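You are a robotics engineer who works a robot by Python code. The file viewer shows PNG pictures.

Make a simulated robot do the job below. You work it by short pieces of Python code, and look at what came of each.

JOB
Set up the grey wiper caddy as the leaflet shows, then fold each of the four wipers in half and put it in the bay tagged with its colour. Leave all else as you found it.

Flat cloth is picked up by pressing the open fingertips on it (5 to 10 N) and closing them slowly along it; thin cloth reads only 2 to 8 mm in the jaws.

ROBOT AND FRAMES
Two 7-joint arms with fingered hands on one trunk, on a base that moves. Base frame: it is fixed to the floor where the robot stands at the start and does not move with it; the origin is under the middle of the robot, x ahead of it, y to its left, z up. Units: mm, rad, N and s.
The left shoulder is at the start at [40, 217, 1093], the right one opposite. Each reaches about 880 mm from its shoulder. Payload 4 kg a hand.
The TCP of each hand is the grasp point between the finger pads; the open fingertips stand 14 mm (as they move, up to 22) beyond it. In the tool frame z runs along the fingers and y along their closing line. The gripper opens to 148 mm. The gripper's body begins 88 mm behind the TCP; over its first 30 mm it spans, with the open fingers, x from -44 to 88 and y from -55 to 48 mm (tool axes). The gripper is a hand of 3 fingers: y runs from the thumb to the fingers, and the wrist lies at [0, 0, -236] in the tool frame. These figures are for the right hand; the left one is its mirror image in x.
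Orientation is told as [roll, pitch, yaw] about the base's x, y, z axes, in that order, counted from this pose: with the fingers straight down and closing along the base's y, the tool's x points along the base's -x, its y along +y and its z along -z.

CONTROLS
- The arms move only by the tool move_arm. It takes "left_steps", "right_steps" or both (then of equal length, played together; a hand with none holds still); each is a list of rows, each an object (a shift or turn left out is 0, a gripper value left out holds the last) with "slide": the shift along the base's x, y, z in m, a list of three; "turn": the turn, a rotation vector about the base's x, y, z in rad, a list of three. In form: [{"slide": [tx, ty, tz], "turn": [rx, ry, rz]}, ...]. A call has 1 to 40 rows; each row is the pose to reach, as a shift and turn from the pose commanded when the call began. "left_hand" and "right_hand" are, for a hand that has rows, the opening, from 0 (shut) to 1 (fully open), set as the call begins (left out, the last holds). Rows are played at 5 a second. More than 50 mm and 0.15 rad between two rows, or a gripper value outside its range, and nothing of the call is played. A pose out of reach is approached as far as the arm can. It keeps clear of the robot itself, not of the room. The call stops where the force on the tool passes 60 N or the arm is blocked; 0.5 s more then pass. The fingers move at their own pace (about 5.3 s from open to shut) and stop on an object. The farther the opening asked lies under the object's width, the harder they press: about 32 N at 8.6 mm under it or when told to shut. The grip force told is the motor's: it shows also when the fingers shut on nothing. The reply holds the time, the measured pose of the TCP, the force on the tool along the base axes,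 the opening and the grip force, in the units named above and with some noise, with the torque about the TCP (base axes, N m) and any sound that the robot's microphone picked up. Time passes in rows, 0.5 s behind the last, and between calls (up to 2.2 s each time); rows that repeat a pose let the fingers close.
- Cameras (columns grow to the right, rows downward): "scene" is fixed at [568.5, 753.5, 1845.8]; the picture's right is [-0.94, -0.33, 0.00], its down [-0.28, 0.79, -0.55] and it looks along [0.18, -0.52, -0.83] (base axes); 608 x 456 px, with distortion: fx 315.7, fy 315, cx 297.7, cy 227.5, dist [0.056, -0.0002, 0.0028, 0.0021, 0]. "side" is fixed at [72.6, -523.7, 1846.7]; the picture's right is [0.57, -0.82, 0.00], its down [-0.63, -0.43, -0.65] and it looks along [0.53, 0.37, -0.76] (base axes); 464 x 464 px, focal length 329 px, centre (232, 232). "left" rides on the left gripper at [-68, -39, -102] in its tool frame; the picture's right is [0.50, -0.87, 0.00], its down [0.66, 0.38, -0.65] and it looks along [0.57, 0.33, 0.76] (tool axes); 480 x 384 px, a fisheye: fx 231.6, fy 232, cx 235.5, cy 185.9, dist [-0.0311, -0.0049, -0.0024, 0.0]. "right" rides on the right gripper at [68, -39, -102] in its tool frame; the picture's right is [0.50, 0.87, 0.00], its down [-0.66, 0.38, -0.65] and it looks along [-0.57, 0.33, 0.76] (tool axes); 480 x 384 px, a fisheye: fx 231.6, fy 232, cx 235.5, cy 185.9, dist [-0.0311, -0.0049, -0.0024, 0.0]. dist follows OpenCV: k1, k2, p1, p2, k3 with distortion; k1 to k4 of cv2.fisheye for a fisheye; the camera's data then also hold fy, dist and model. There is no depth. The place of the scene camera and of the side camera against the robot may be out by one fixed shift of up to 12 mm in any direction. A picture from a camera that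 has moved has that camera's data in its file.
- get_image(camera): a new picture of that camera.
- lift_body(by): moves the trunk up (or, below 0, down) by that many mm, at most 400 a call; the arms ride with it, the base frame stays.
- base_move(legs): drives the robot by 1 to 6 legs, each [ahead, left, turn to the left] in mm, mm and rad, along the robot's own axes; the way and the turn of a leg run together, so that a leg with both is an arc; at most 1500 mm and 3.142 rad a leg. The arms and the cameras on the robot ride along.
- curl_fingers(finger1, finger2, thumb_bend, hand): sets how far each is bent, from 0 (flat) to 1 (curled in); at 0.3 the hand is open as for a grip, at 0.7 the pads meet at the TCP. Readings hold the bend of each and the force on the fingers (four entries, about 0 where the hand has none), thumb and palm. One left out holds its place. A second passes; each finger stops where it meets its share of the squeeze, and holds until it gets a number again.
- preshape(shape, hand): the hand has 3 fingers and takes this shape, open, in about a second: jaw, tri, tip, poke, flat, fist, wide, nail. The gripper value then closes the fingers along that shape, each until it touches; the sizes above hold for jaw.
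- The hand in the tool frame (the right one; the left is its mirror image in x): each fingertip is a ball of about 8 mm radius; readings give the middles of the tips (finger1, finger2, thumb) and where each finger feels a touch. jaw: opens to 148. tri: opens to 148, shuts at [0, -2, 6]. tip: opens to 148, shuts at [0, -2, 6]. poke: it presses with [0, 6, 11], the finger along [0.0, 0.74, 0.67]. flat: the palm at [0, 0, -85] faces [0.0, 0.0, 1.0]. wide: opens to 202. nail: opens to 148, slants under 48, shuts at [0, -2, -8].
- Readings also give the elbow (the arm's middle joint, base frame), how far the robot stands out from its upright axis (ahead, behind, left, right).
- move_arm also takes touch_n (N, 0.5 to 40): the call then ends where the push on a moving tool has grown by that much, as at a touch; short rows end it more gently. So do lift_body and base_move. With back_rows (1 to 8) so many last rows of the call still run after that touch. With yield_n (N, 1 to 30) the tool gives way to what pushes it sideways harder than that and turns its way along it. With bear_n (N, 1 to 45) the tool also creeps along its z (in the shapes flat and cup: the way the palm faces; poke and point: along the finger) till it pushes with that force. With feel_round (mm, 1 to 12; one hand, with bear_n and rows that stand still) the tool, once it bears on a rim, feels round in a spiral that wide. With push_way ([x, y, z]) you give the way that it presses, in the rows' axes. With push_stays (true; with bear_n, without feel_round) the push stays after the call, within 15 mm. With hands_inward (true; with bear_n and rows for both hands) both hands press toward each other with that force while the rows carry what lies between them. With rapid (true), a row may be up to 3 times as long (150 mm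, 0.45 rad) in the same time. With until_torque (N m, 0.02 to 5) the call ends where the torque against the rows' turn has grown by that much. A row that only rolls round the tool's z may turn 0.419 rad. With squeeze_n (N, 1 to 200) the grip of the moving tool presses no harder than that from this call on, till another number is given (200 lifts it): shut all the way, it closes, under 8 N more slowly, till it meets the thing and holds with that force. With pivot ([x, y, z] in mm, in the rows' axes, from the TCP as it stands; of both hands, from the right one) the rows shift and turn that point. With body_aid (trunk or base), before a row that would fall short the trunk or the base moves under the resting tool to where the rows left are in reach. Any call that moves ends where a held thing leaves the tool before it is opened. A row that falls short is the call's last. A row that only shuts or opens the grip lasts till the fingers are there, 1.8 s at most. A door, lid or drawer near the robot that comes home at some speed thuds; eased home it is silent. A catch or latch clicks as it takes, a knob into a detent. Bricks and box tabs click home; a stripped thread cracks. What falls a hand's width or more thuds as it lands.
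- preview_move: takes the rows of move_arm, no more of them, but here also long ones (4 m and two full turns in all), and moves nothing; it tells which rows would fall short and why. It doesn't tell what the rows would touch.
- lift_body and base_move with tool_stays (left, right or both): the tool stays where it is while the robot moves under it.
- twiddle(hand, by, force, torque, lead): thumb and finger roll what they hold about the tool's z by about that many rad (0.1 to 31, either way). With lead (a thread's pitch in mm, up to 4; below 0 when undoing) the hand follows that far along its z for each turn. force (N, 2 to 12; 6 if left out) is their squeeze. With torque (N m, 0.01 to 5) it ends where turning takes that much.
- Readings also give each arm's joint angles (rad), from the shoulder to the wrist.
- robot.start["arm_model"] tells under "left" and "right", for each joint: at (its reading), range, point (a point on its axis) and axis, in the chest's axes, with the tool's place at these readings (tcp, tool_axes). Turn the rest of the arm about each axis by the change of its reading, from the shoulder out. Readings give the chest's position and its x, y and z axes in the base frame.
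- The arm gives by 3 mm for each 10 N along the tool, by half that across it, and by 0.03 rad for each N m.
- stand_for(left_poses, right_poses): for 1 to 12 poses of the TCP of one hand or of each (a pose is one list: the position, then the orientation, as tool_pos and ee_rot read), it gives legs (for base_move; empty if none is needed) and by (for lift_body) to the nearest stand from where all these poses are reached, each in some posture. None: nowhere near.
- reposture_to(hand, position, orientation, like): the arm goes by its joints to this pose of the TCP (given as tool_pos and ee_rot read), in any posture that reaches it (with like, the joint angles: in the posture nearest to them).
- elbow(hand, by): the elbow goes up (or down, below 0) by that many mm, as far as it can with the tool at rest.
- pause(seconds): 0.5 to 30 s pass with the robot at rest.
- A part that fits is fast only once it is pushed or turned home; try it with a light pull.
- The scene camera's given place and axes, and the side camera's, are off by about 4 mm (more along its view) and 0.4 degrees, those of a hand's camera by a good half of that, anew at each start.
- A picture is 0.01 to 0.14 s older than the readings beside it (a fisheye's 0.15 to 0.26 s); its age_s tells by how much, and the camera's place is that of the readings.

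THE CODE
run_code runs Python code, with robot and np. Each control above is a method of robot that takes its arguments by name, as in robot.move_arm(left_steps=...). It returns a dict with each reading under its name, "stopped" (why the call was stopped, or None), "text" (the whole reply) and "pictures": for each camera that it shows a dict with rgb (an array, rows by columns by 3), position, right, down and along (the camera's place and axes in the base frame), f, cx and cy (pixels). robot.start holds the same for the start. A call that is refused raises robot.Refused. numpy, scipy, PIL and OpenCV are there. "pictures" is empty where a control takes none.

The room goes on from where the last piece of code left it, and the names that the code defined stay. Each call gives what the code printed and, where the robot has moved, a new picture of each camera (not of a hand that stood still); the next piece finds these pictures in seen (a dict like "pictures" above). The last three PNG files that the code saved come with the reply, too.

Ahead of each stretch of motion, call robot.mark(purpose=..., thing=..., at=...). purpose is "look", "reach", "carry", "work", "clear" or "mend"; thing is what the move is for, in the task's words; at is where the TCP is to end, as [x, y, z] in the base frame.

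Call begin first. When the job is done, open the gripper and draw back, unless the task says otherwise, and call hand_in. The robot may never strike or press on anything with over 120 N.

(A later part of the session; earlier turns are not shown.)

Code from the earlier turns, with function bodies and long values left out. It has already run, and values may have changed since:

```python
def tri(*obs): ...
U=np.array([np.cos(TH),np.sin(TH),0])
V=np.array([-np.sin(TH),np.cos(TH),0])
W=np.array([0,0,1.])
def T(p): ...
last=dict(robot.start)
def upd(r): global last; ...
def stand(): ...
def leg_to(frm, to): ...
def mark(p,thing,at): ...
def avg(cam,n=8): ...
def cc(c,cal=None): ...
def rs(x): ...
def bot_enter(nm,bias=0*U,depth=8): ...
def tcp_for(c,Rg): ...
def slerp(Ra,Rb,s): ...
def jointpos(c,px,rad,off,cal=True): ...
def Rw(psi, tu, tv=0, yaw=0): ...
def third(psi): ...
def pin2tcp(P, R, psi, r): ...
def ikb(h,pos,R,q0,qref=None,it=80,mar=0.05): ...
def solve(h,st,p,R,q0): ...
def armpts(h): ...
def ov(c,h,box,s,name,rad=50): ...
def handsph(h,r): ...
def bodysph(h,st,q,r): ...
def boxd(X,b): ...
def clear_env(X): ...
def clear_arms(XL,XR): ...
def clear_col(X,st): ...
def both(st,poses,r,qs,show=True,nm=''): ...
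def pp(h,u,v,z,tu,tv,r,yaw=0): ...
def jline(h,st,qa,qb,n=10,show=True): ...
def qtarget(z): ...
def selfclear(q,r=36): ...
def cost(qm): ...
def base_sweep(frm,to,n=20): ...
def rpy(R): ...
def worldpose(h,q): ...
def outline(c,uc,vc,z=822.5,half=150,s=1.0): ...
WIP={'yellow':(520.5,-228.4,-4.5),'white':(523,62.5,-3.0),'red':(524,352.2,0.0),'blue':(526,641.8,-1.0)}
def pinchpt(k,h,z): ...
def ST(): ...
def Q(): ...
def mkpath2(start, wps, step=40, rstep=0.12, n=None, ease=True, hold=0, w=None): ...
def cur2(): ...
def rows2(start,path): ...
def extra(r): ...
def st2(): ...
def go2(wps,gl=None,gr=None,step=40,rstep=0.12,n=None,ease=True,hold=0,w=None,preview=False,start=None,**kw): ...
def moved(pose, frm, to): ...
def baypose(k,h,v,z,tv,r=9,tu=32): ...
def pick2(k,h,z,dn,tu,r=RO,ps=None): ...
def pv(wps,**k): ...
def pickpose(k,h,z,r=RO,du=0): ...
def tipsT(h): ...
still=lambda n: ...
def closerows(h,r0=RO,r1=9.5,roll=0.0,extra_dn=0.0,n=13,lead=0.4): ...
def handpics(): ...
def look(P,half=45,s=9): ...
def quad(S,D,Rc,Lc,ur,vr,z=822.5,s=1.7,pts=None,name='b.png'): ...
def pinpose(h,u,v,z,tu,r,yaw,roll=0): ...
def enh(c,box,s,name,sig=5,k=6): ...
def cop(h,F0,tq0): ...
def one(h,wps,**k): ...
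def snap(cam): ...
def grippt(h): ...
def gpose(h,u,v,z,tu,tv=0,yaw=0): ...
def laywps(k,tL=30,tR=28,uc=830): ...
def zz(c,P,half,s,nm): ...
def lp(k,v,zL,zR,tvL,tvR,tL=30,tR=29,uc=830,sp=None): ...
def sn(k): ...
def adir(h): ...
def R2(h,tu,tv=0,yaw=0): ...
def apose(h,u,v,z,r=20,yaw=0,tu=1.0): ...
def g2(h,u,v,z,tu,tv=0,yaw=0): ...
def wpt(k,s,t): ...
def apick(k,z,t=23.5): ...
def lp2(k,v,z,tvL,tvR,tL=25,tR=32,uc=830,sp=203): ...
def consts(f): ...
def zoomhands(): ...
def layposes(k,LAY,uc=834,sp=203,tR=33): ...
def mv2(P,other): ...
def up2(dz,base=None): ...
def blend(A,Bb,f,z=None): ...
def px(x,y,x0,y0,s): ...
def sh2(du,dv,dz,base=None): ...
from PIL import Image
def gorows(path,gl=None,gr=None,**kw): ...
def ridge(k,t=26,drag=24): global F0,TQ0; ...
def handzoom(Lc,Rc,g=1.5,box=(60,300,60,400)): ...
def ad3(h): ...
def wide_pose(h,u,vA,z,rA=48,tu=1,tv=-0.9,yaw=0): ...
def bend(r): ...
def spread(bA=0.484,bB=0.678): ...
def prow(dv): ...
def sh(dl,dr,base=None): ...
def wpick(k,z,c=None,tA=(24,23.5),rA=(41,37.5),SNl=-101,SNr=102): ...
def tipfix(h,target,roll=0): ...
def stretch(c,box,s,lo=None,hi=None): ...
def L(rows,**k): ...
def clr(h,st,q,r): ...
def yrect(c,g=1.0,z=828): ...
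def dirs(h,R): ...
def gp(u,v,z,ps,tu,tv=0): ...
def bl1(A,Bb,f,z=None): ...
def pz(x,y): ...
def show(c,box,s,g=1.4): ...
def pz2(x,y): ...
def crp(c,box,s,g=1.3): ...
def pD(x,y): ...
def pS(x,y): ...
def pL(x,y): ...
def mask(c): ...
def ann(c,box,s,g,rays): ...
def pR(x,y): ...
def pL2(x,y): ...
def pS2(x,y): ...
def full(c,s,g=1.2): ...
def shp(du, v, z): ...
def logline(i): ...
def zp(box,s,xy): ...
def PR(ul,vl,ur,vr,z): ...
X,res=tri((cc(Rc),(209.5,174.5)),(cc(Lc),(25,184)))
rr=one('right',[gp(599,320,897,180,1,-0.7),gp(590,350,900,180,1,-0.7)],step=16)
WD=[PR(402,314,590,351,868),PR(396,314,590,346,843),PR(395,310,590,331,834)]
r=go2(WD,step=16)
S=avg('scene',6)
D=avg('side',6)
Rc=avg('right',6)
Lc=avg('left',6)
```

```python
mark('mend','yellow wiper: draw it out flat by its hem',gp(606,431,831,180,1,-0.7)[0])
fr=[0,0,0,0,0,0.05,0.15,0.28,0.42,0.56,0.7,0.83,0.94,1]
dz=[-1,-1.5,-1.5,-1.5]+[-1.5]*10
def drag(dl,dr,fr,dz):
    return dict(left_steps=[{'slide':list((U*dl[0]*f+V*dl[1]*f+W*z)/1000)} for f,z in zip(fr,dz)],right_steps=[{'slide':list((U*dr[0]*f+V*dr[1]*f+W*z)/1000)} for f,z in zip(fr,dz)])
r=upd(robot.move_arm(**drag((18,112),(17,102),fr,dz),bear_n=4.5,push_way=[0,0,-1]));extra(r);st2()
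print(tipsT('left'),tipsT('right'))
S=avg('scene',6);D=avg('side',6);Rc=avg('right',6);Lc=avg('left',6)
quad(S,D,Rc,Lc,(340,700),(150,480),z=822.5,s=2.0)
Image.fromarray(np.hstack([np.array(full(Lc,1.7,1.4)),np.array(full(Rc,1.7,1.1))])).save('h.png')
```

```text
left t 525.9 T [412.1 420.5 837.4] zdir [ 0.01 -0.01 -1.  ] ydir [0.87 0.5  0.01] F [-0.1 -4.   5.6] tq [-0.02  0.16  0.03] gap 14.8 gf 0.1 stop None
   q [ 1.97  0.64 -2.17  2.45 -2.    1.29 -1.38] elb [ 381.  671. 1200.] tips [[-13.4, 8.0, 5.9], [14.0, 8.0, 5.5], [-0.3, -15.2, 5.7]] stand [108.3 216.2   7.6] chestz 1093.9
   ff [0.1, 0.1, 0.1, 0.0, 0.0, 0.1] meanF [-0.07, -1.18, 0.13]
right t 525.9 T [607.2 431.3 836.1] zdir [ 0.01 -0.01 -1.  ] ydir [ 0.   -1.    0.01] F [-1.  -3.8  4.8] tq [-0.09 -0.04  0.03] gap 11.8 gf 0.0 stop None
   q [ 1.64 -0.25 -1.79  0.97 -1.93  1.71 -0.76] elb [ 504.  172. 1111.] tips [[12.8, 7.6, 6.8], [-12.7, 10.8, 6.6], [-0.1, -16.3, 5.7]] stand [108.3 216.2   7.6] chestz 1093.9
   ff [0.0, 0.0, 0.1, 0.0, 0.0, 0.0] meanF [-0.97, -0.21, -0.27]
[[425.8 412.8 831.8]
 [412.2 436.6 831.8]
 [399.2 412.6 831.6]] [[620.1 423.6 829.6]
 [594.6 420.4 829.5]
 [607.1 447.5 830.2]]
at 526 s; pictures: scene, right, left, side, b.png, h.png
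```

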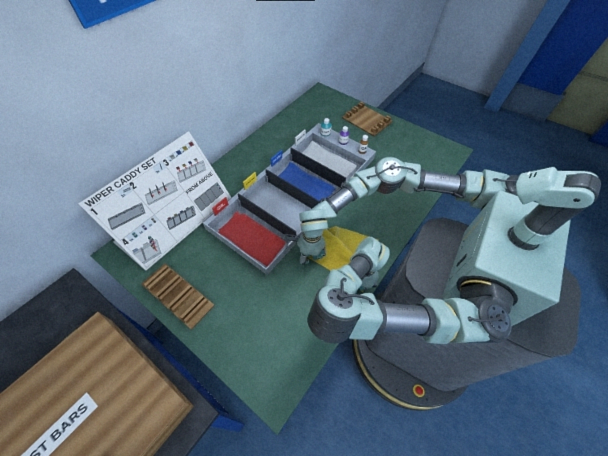

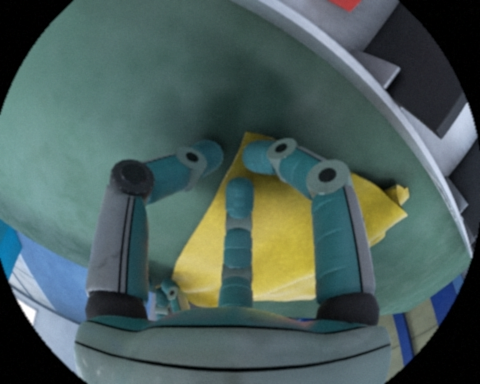

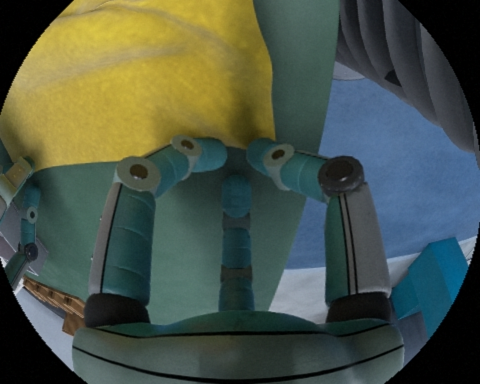

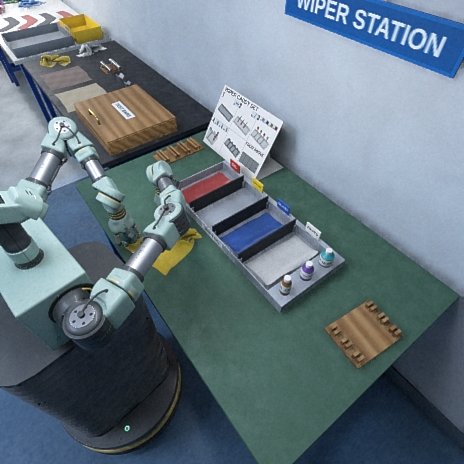

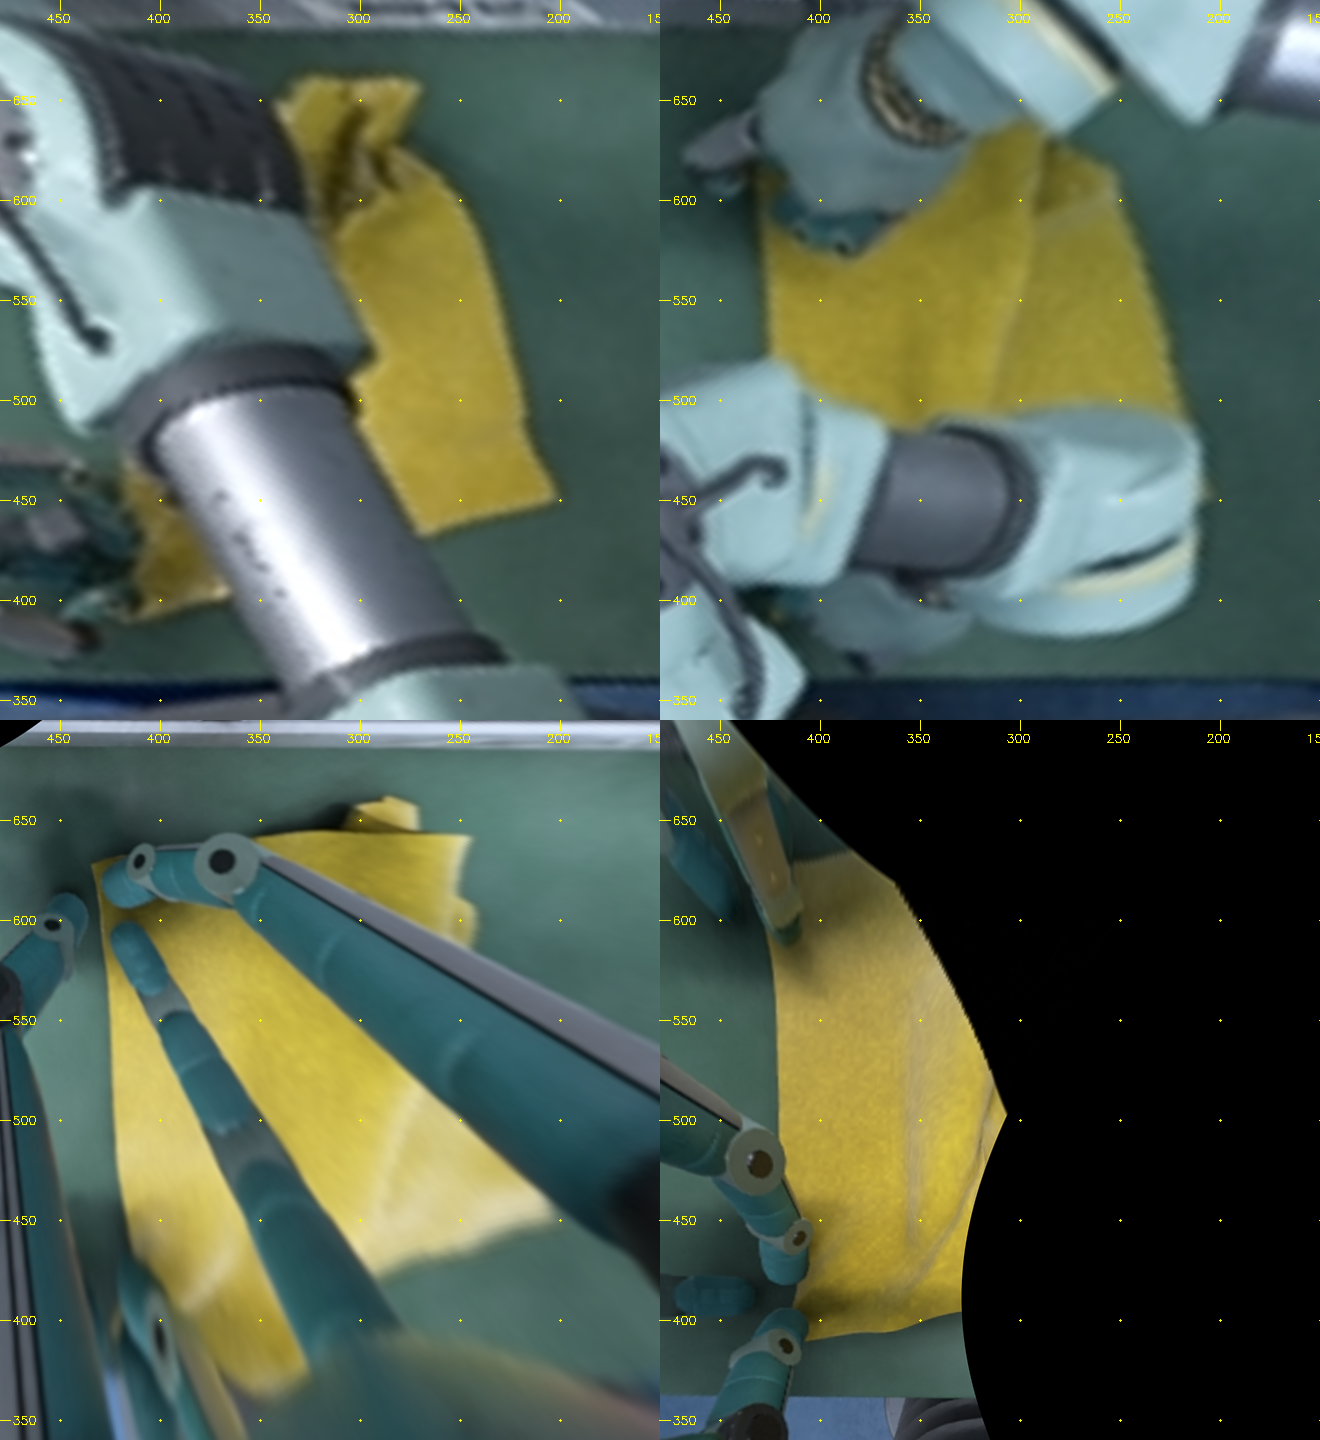

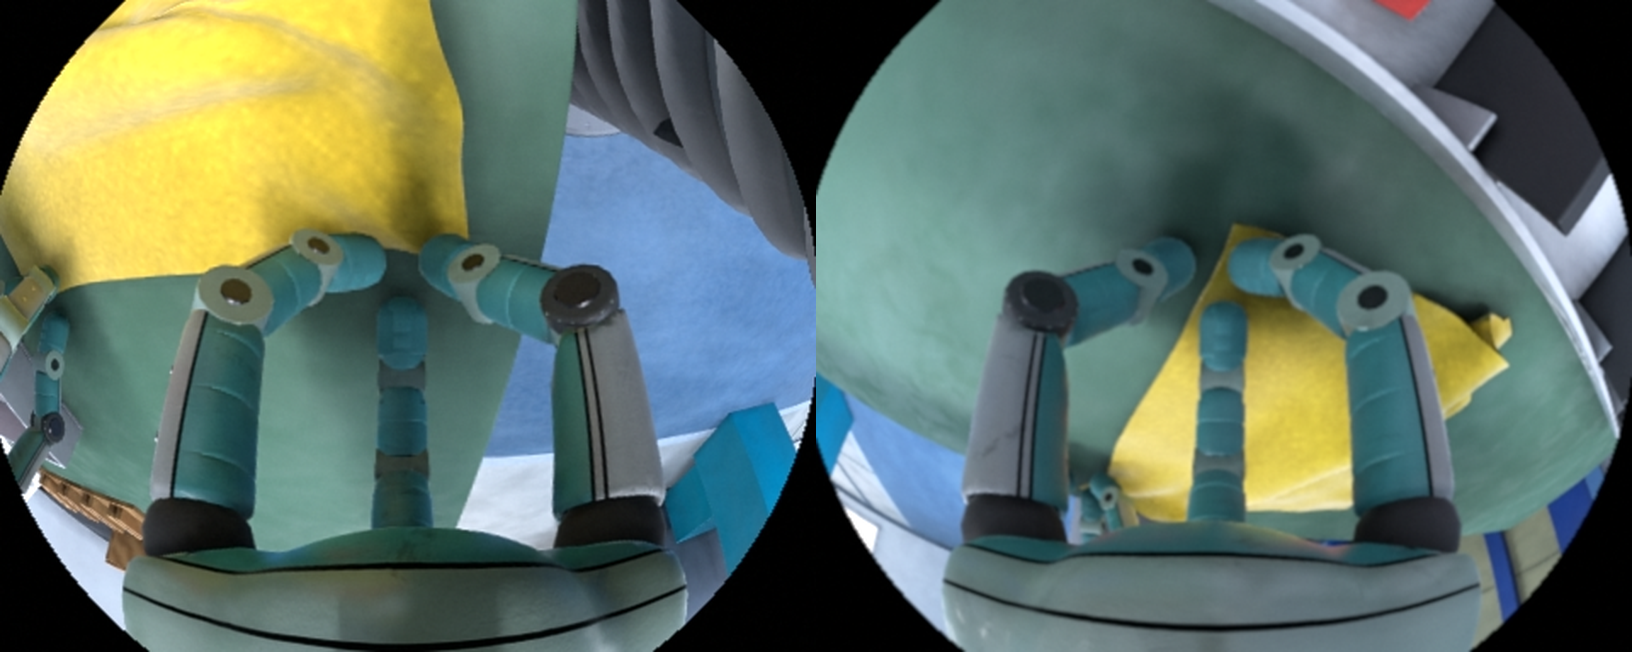

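```python
P=PR(416,388,607,405,843)
mark('mend','yellow wiper: new purchase on its hem',P['right'][0])
r=go2([up2(6),P],step=14)
leg=leg_to(stand(),(102,299.5,23));print(leg)
r=upd(robot.base_move(legs=[leg],tool_stays='both'));extra(r);st2()
print(tipsT('left'),tipsT('right'))
S=avg('scene',6);D=avg('side',6);Rc=avg('right',6);Lc=avg('left',6)
quad(S,D,Rc,Lc,(340,700),(150,480),z=822.5,s=2.0)
```

```text
left t 528.4 T [416.  390.  847.1] zdir [ 0.02 -0.   -1.  ] ydir [0.86 0.51 0.02] F [ 0.2 -1.  -0.4] tq [0.17 0.06 0.  ] gap 15.2 gf 0.1 stop None
   q [ 1.97  0.53 -2.1   2.43 -1.98  1.31 -1.29] elb [ 402.  641. 1207.] tips [[-13.4, 8.0, 5.9], [14.0, 8.0, 5.5], [0.5, -15.6, 5.9]] stand [108.3 216.2   7.6] chestz 1093.9
   ff [0.0, 0.0, 0.0, 0.1, 0.1, 0.0] meanF [-0.07, -1.18, 0.13]
right t 528.4 T [607.1 406.3 847.6] zdir [ 0.02 -0.01 -1.  ] ydir [ 0.   -1.    0.01] F [-0.5 -0.2  0.1] tq [ 0.02 -0.08  0.01] gap 11.8 gf 0.2 stop None
   q [ 1.67 -0.15 -1.78  1.12 -1.93  1.71 -0.7 ] elb [ 518.  140. 1124.] tips [[12.8, 7.6, 6.8], [-12.9, 8.2, 6.0], [-0.1, -16.3, 5.7]] stand [108.3 216.2   7.6] chestz 1093.9
   ff [0.1, 0.1, 0.0, 0.1, 0.0, 0.1] meanF [-0.97, -0.21, -0.27]
[15.9807359412304, 82.21504709812751, 0.26828514559173916]
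left t 531.4 T [416.1 390.6 847.2] zdir [ 0.02  0.   -1.  ] ydir [0.86 0.51 0.01] F [ 0.1 -0.8 -0.9] tq [0.13 0.03 0.  ] gap 15.2 gf 0.1 stop None
   q [ 1.89  0.04 -1.92  2.11 -1.85  1.33 -1.39] elb [ 380.  644. 1200.] tips [[-13.4, 8.0, 5.9], [14.0, 8.0, 5.5], [0.5, -15.6, 5.9]] stand [102.7 298.   22.9] chestz 1094.3
   ff [0.1, 0.0, 0.0, 0.0, 0.0, 0.0] meanF [-0.07, -1.18, 0.13]
right t 531.4 T [606.8 406.9 846.8] zdir [ 0.02 -0.01 -1.  ] ydir [ 0.   -1.    0.01] F [-1.  -0.3 -0.6] tq [ 0.06 -0.17  0.01] gap 11.8 gf 0.0 stop None
   q [ 1.7   0.45 -1.79  1.72 -2.02  1.68 -0.42] elb [ 588.  130. 1132.] tips [[12.8, 7.6, 6.8], [-12.9, 8.2, 6.0], [-0.1, -16.3, 5.7]] stand [102.7 298.   22.9] chestz 1094.3
   ff [0.1, 0.0, 0.1, 0.0, 0.1, 0.0] meanF [-0.97, -0.21, -0.27]
[[429.8 383.1 841.5]
 [416.  406.7 841.7]
 [402.5 383.1 841.1]] [[619.7 399.2 840.3]
 [594.  398.6 840.6]
 [606.8 423.1 841. ]]
at 531 s; pictures: scene, right, left, side, b.png
```

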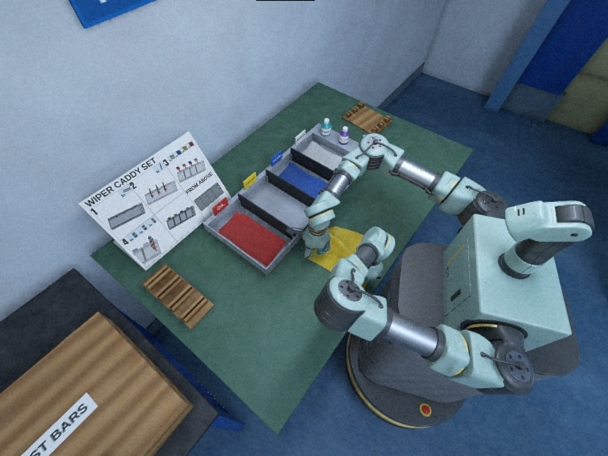

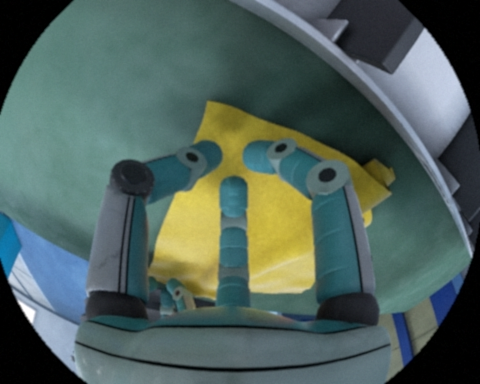

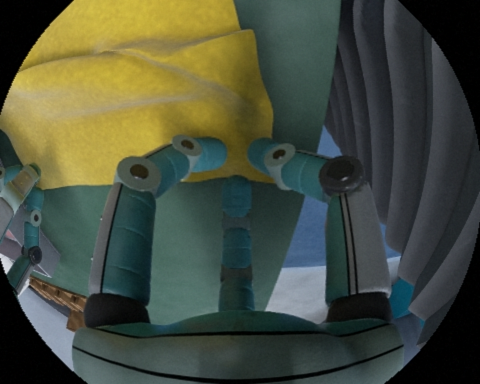

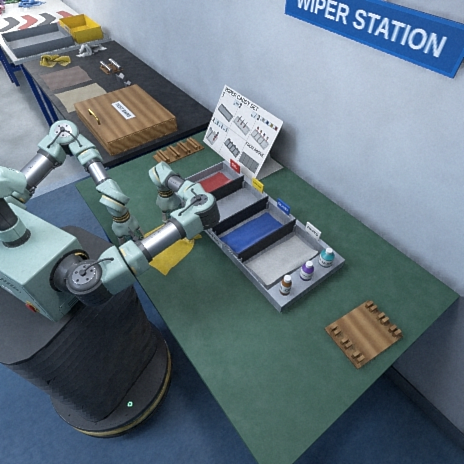

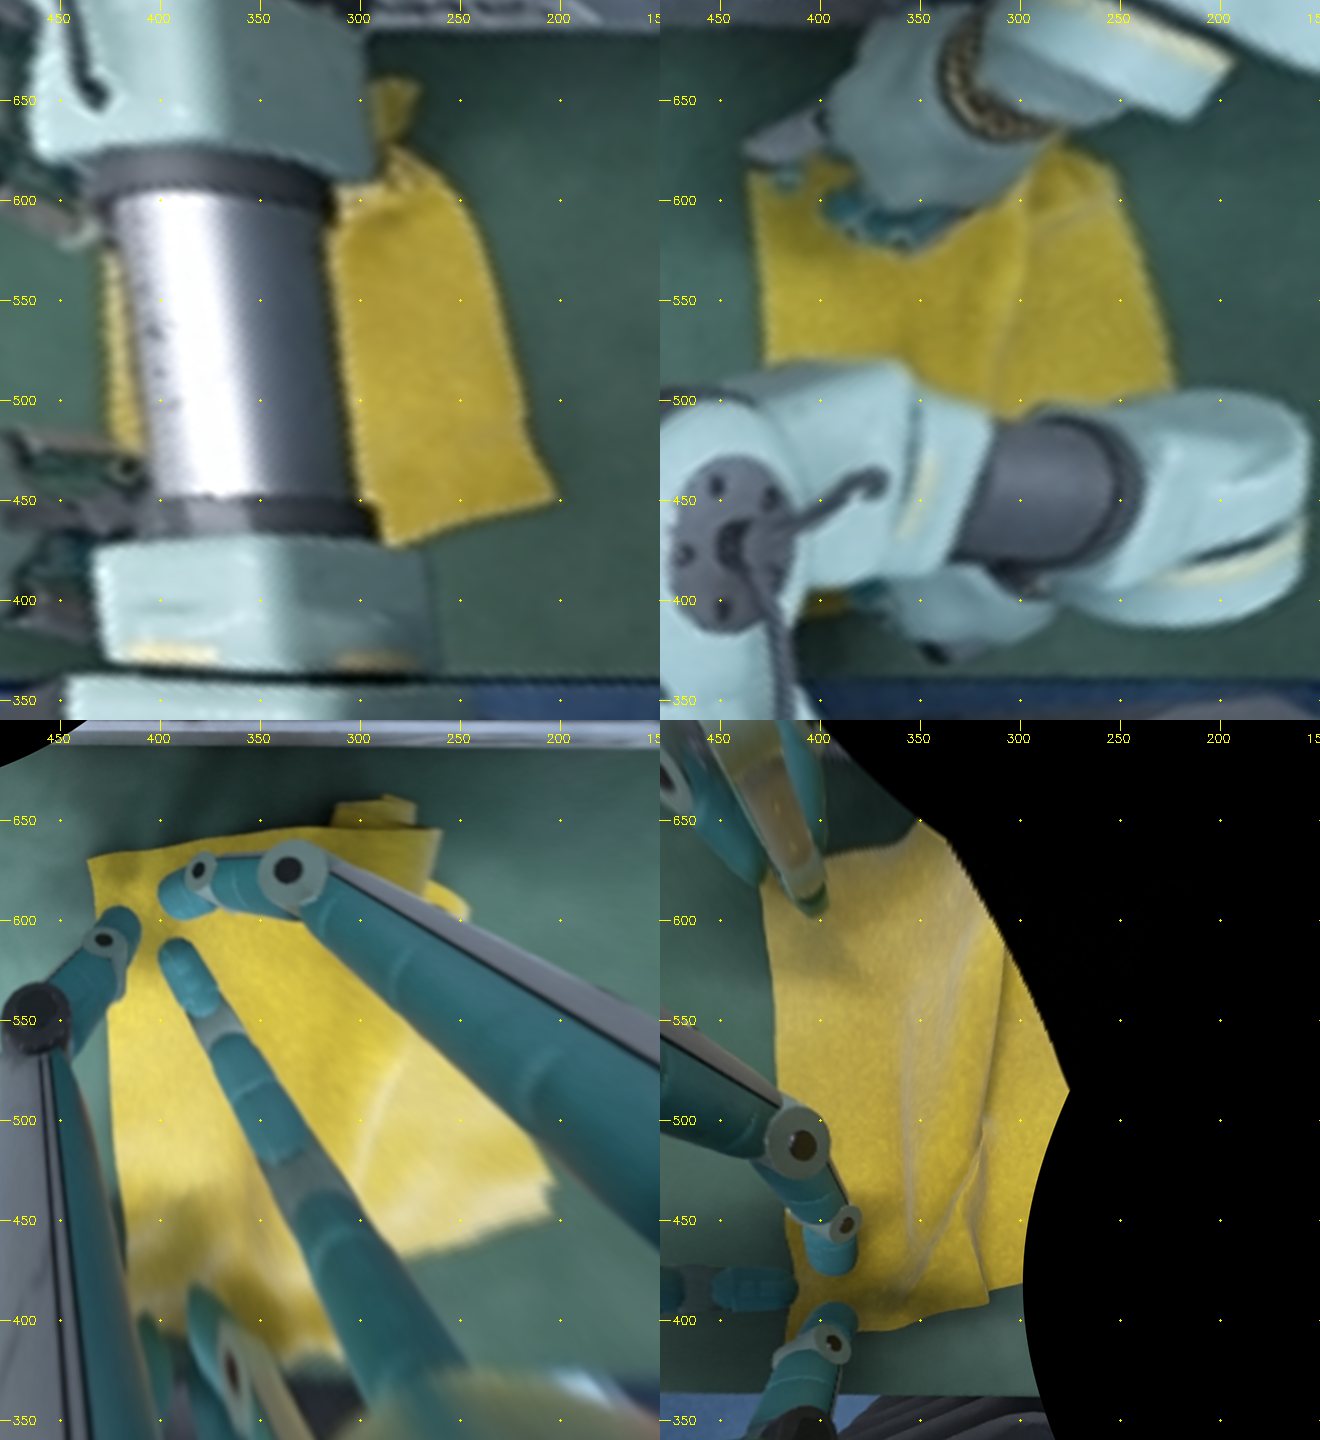

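```python
s0=cur2()
print(pv([PR(419,387,607,404,833),PR(429,537,617,533,831)]))
mark('mend','yellow wiper: draw it out flat by its hem',gp(617,533,831,180,1,-0.7)[0])
pre=[(3,-3,0,-2.5,-5),(3,-3.5,0,-3,-8),(3,-3.5,0,-3,-8.5),(3,-3.5,0,-3,-8.5),(3,-3.5,0,-3,-8.5)]
fr=[0.04,0.12,0.22,0.33,0.44,0.55,0.66,0.77,0.87,0.95,1]
Ls=[(a,b,z) for a,b,c,e,z in pre]+[(3+10*f,-3.5+150*f,-8.5) for f in fr]
Rs=[(c,e,z-0.5) for a,b,c,e,z in pre]+[(10*f,-3+129*f,-9) for f in fr]
mk=lambda X:[{'slide':list((U*a+V*b+W*c)/1000)} for a,b,c in X]
r=upd(robot.move_arm(left_steps=mk(Ls[:2]),right_steps=mk(Rs[:2])));extra(r)
Ls2=[(a-Ls[1][0],b-Ls[1][1],c-Ls[1][2]) for a,b,c in Ls[2:]];Rs2=[(a-Rs[1][0],b-Rs[1][1],c-Rs[1][2]) for a,b,c in Rs[2:]]
r=upd(robot.move_arm(left_steps=mk(Ls2[:1]+Ls2),right_steps=mk(Rs2[:1]+Rs2),bear_n=4.5,push_way=[0,0,-1]));extra(r);st2()
print(tipsT('left'),tipsT('right'))
S=avg('scene',6);D=avg('side',6);Rc=avg('right',6);Lc=avg('left',6)
quad(S,D,Rc,Lc,(340,700),(250,590),z=822.5,s=2.0)
```

```text
(6, ['every row is in reach'])
left t 536.4 T [428.7 537.9 837.4] zdir [ 0.02 -0.   -1.  ] ydir [0.86 0.51 0.01] F [ 0.2 -3.7  2.9] tq [0.13 0.09 0.01] gap 14.8 gf 0.1 stop None
   q [ 1.93  0.41 -2.1   2.14 -1.85  1.27 -1.74] elb [ 306.  759. 1201.] tips [[-13.8, 6.8, 5.8], [13.4, 6.3, 6.1], [0.5, -15.6, 5.9]] stand [102.7 298.   22.9] chestz 1094.3
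   ff [0.0, 0.1, 0.1, 0.0, 0.0, 0.0] meanF [-0.07, -1.18, 0.13]
right t 536.4 T [615.7 534.2 836.1] zdir [ 0.02 -0.01 -1.  ] ydir [-0.   -1.    0.01] F [-0.3 -4.1  5.1] tq [-0.03 -0.04  0.02] gap 11.1 gf 0.0 stop None
   q [ 1.65  0.09 -1.79  1.22 -1.96  1.69 -0.56] elb [ 560.  261. 1117.] tips [[12.8, 7.6, 6.8], [-12.0, 10.4, 6.1], [-0.1, -14.8, 5.9]] stand [102.7 298.   22.9] chestz 1094.3
   ff [0.0, 0.1, 0.0, 0.0, 0.1, 0.0] meanF [-0.97, -0.21, -0.27]
[[441.6 529.5 831.9]
 [427.4 552.7 831.3]
 [415.1 530.5 831.3]] [[628.6 526.5 829.6]
 [603.8 523.7 829.8]
 [615.7 548.9 830. ]]
at 537 s; pictures: scene, right, left, side, b.png
```

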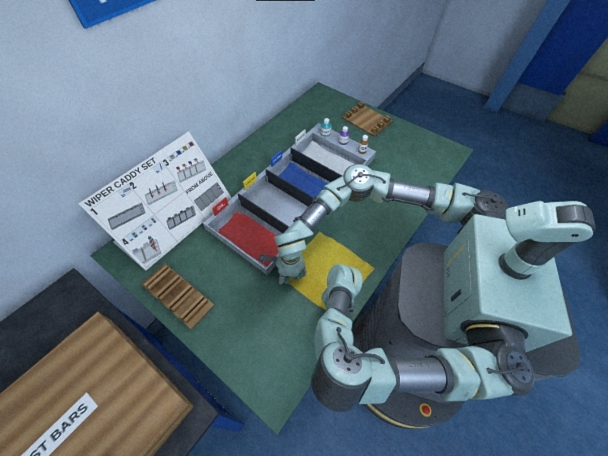

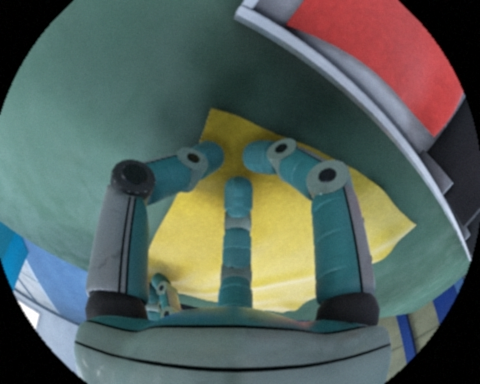

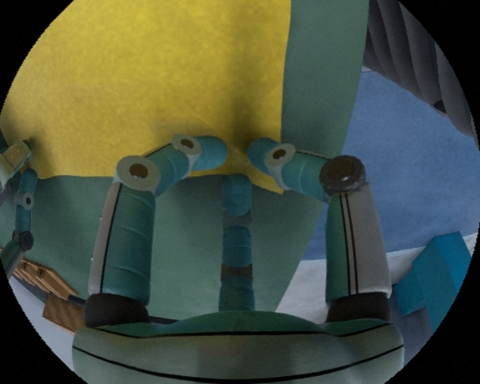

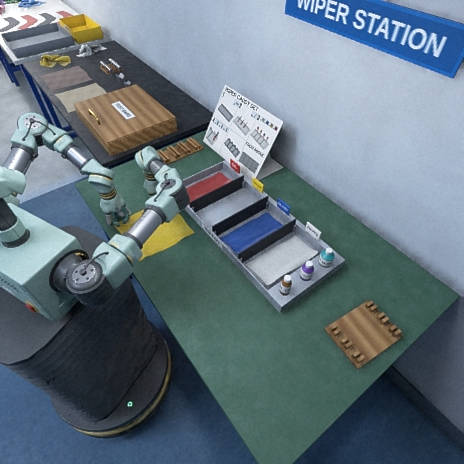

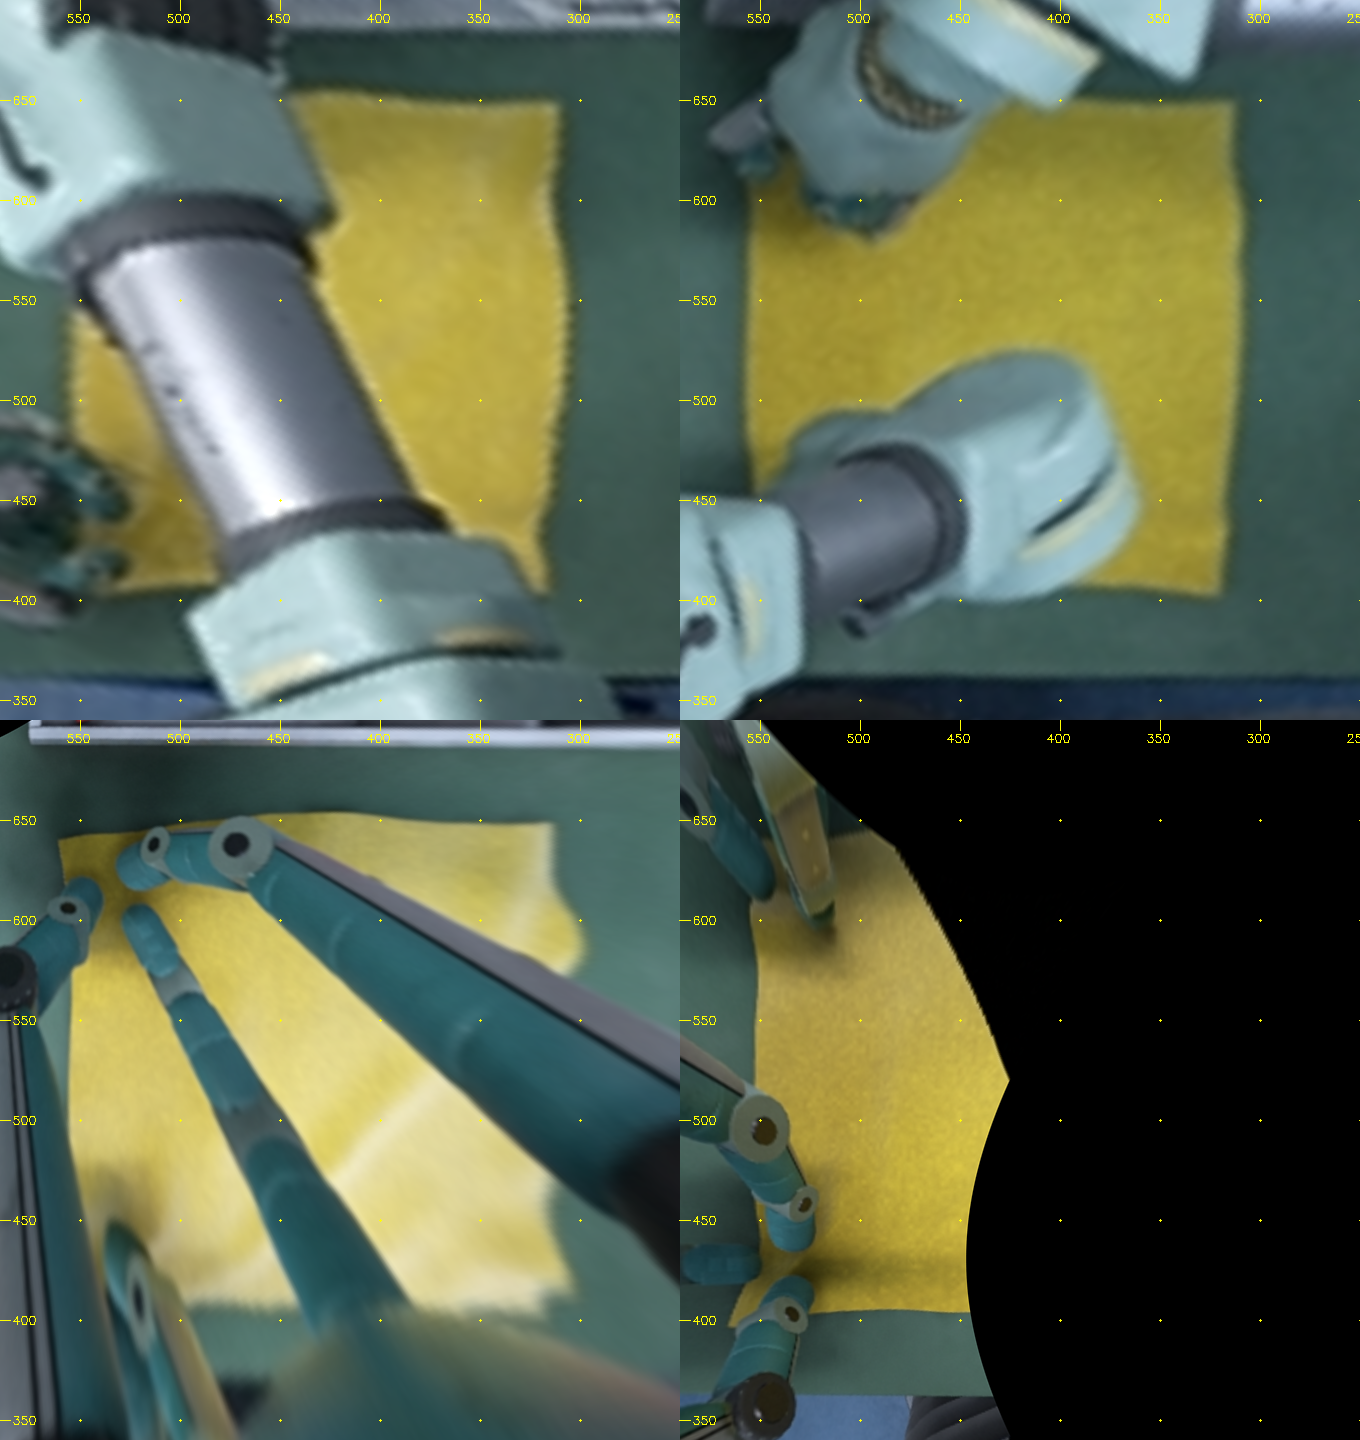

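```python
WIP['yellow']=(528.5,435.5,0.0)
s0=cur2()
P=wpick('yellow',841)
W1=[sh2(0,-3,7),blend(s0,P,0.5,853),P]
print(pv(W1))
mark('reach','yellow wiper: its middle line',P['left'][0])
r=go2(W1,step=28)
r=upd(robot.curl_fingers(finger1=0.678,finger2=0.678,thumb_bend=0.545,hand='right'));extra(r)
r=upd(robot.curl_fingers(finger1=0.678,finger2=0.523,thumb_bend=0.678,hand='left'));extra(r)
print(tipsT('left'),tipsT('right'))
S=avg('scene',10);D=avg('side',10);Rc=avg('right',8);Lc=avg('left',8)
quad(S,D,Rc,Lc,(360,690),(280,590),z=822.5,s=2.2,pts=[p for h in('left','right') for p in tipsT(h)])
```

```text
(5, ['every row is in reach'])
['stopped in row 4 (right hand): the held thing left the tool; the commanded pose is now the measured one']
left t 537.9 T [427.9 491.2 851. ] zdir [ 0.02  0.   -1.  ] ydir [0.86 0.51 0.01] F [-0.1 -0.7 -0.8] tq [ 0.13 -0.    0.  ] gap 15.5 gf 0.0 stop stopped in row 4 (right hand): the held thing left the tool; the commanded pose is now the measured one
   q [ 1.93  0.3  -2.03  2.15 -1.83  1.3  -1.63] elb [ 331.  726. 1209.] tips [[-14.4, 7.0, 6.1], [14.2, 8.2, 5.6], [0.5, -15.6, 5.9]] stand [102.7 298.   22.9] chestz 1094.3
   ff [0.1, 0.0, 0.0, 0.1, 0.0, 0.0] meanF [-0.07, -1.18, 0.13]
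right t 537.9 T [621.4 490.2 850.3] zdir [ 0.02 -0.   -1.  ] ydir [ 0. -1.  0.] F [ 0.1  0.1 -0.6] tq [-0.03  0.01  0.01] gap 11.5 gf 0.0 stop stopped in row 4 (right hand): the held thing left the tool; the commanded pose is now the measured one
   q [ 1.69  0.22 -1.78  1.39 -1.96  1.69 -0.53] elb [ 576.  214. 1131.] tips [[12.8, 7.6, 6.8], [-13.4, 8.8, 5.9], [-0.1, -14.8, 5.9]] stand [102.7 298.   22.9] chestz 1094.3
   ff [0.0, 0.1, 0.0, 0.0, 0.0, 0.0] meanF [-0.97, -0.21, -0.27]
[[438.5 483.7 845.5]
 [427.  533.  844.3]
 [416.4 484.7 844.6]] [[633.3 482.8 843.8]
 [608.9 482.4 844.1]
 [621.  526.1 843.8]]
at 541 s; pictures: scene, right, left, side, b.png
```

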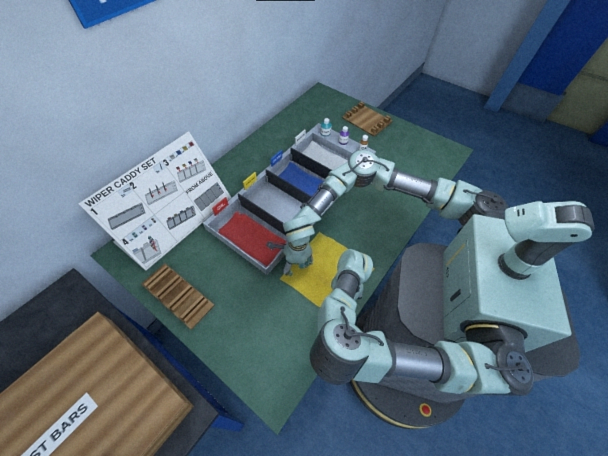

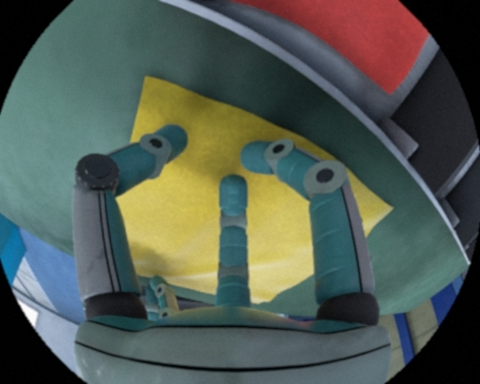

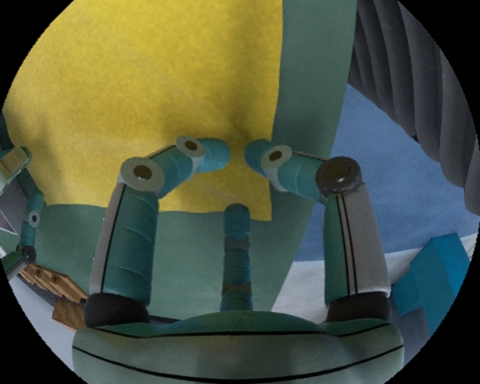

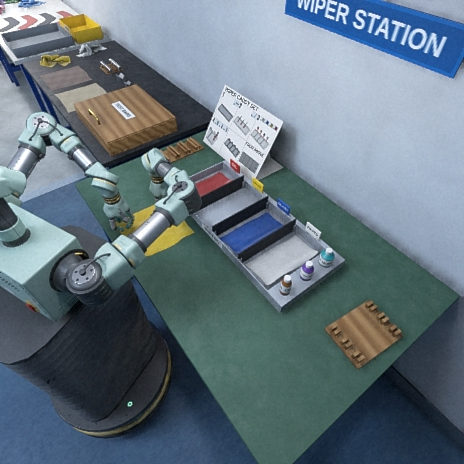

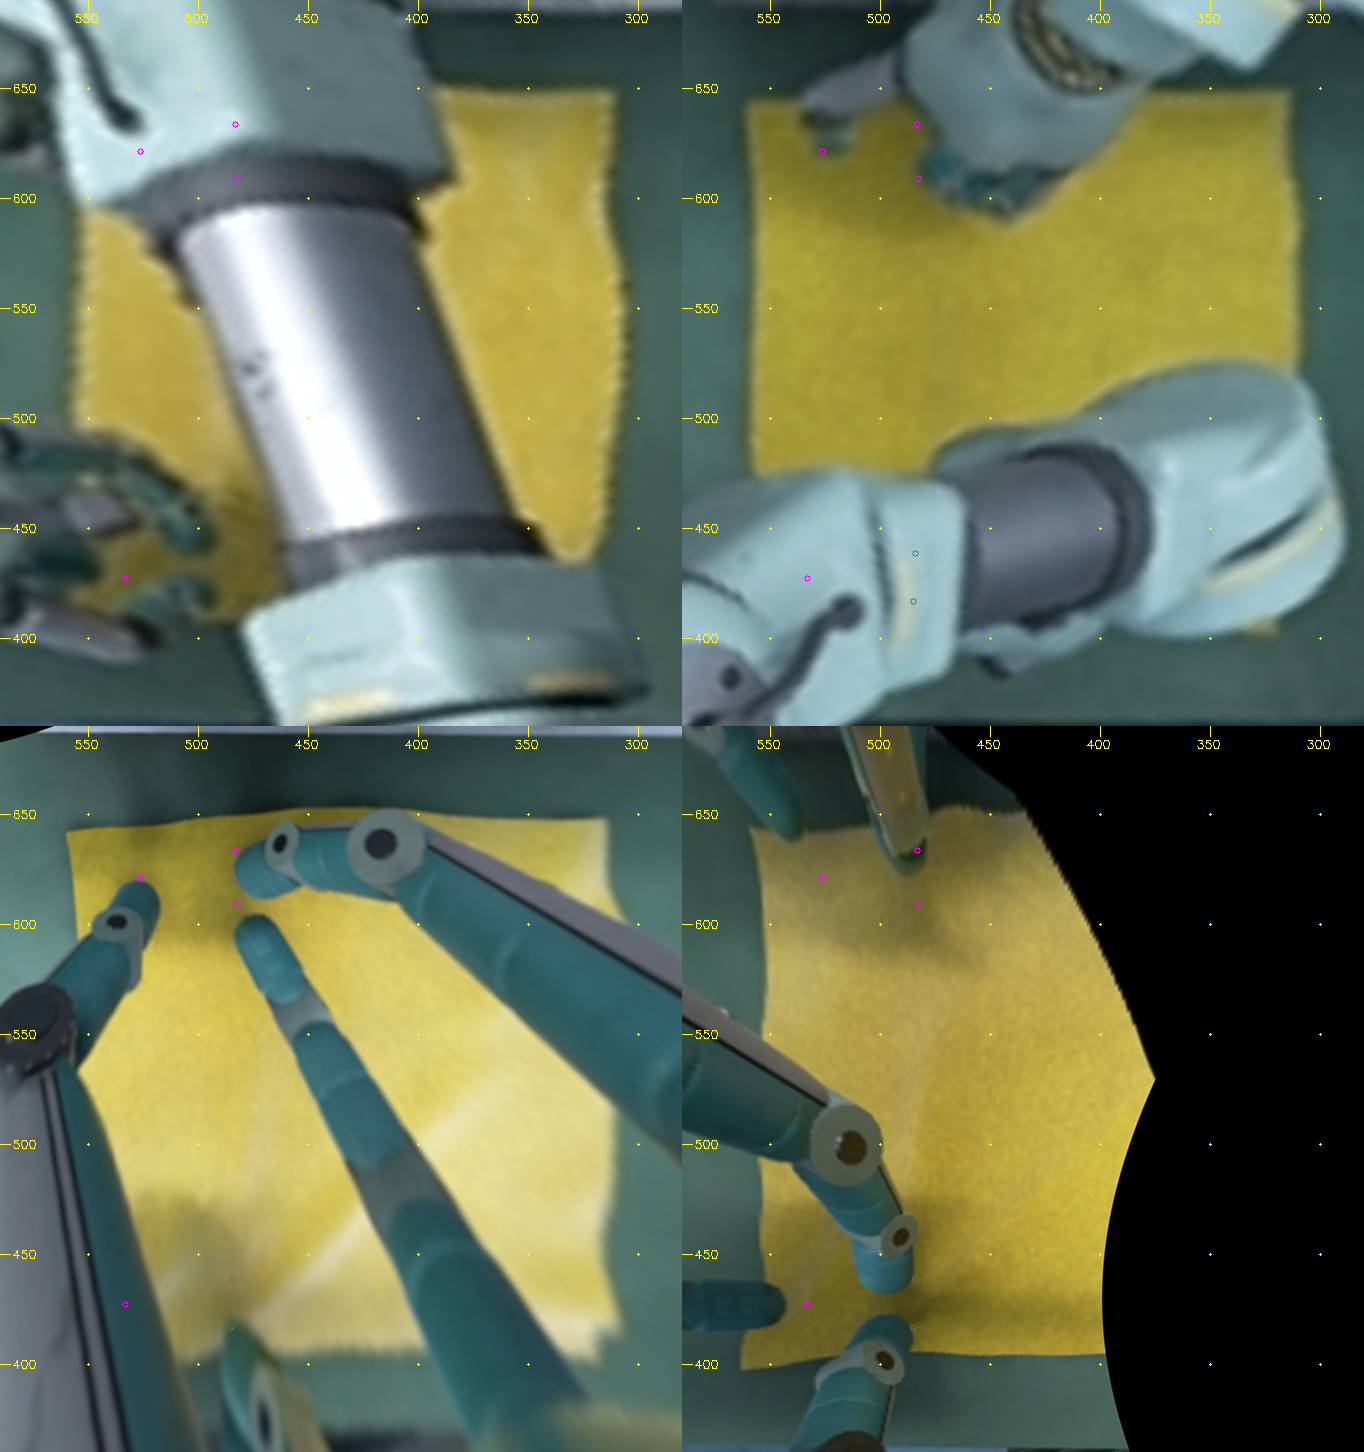

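```python
WIP['yellow']=(528.5,436,0.0)
s0=cur2()
P=wpick('yellow',836)
mark('reach','yellow wiper: its middle line',P['left'][0])
r=go2([blend(s0,P,0.6,849),P],step=22)
print(tipsT('left'),tipsT('right'))
S=avg('scene',10);D=avg('side',10);Rc=avg('right',8);Lc=avg('left',8)
quad(S,D,Rc,Lc,(360,690),(280,590),z=822.5,s=2.2,pts=[p for h in('left','right') for p in tipsT(h)])
```

```text
left t 543.2 T [427.3 418.8 842.3] zdir [ 0.02 -0.01 -1.  ] ydir [0.87 0.5  0.01] F [ 0.5 -0.8 -0.7] tq [ 0.15  0.08 -0.01] gap 8.5 gf 0.0 stop None
   q [ 1.89  0.12 -1.96  2.11 -1.85  1.31 -1.48] elb [ 370.  669. 1198.] tips [[-12.1, 5.3, 5.6], [36.2, 20.3, 6.6], [-0.1, -13.3, 6.2]] stand [102.7 298.   22.9] chestz 1094.3
   ff [0.0, 0.0, 0.0, 0.0, 0.1, 0.0] meanF [-0.27, -0.71, -0.57]
right t 543.2 T [630.3 422.2 842.6] zdir [ 0.02 -0.01 -1.  ] ydir [ 0.   -1.    0.01] F [-0.1  0.1  0.2] tq [-0.01 -0.01  0.01] gap 31.1 gf 0.0 stop None
   q [ 1.69  0.41 -1.81  1.58 -1.98  1.66 -0.5 ] elb [ 588.  147. 1130.] tips [[12.1, 6.6, 6.6], [-12.3, 7.0, 5.8], [-0.1, -36.7, 6.1]] stand [102.7 298.   22.9] chestz 1094.3
   ff [0.1, 0.1, 0.0, 0.0, 0.1, 0.0] meanF [-0.12, -0.37, 0.23]
[[438.  410.9 837. ]
 [427.  460.3 835.5]
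 [415.9 412.1 836. ]] [[642.6 415.5 836.3]
 [618.2 415.1 836.6]
 [630.3 458.8 836.3]]
at 543 s; pictures: scene, right, left, side, b.png
```

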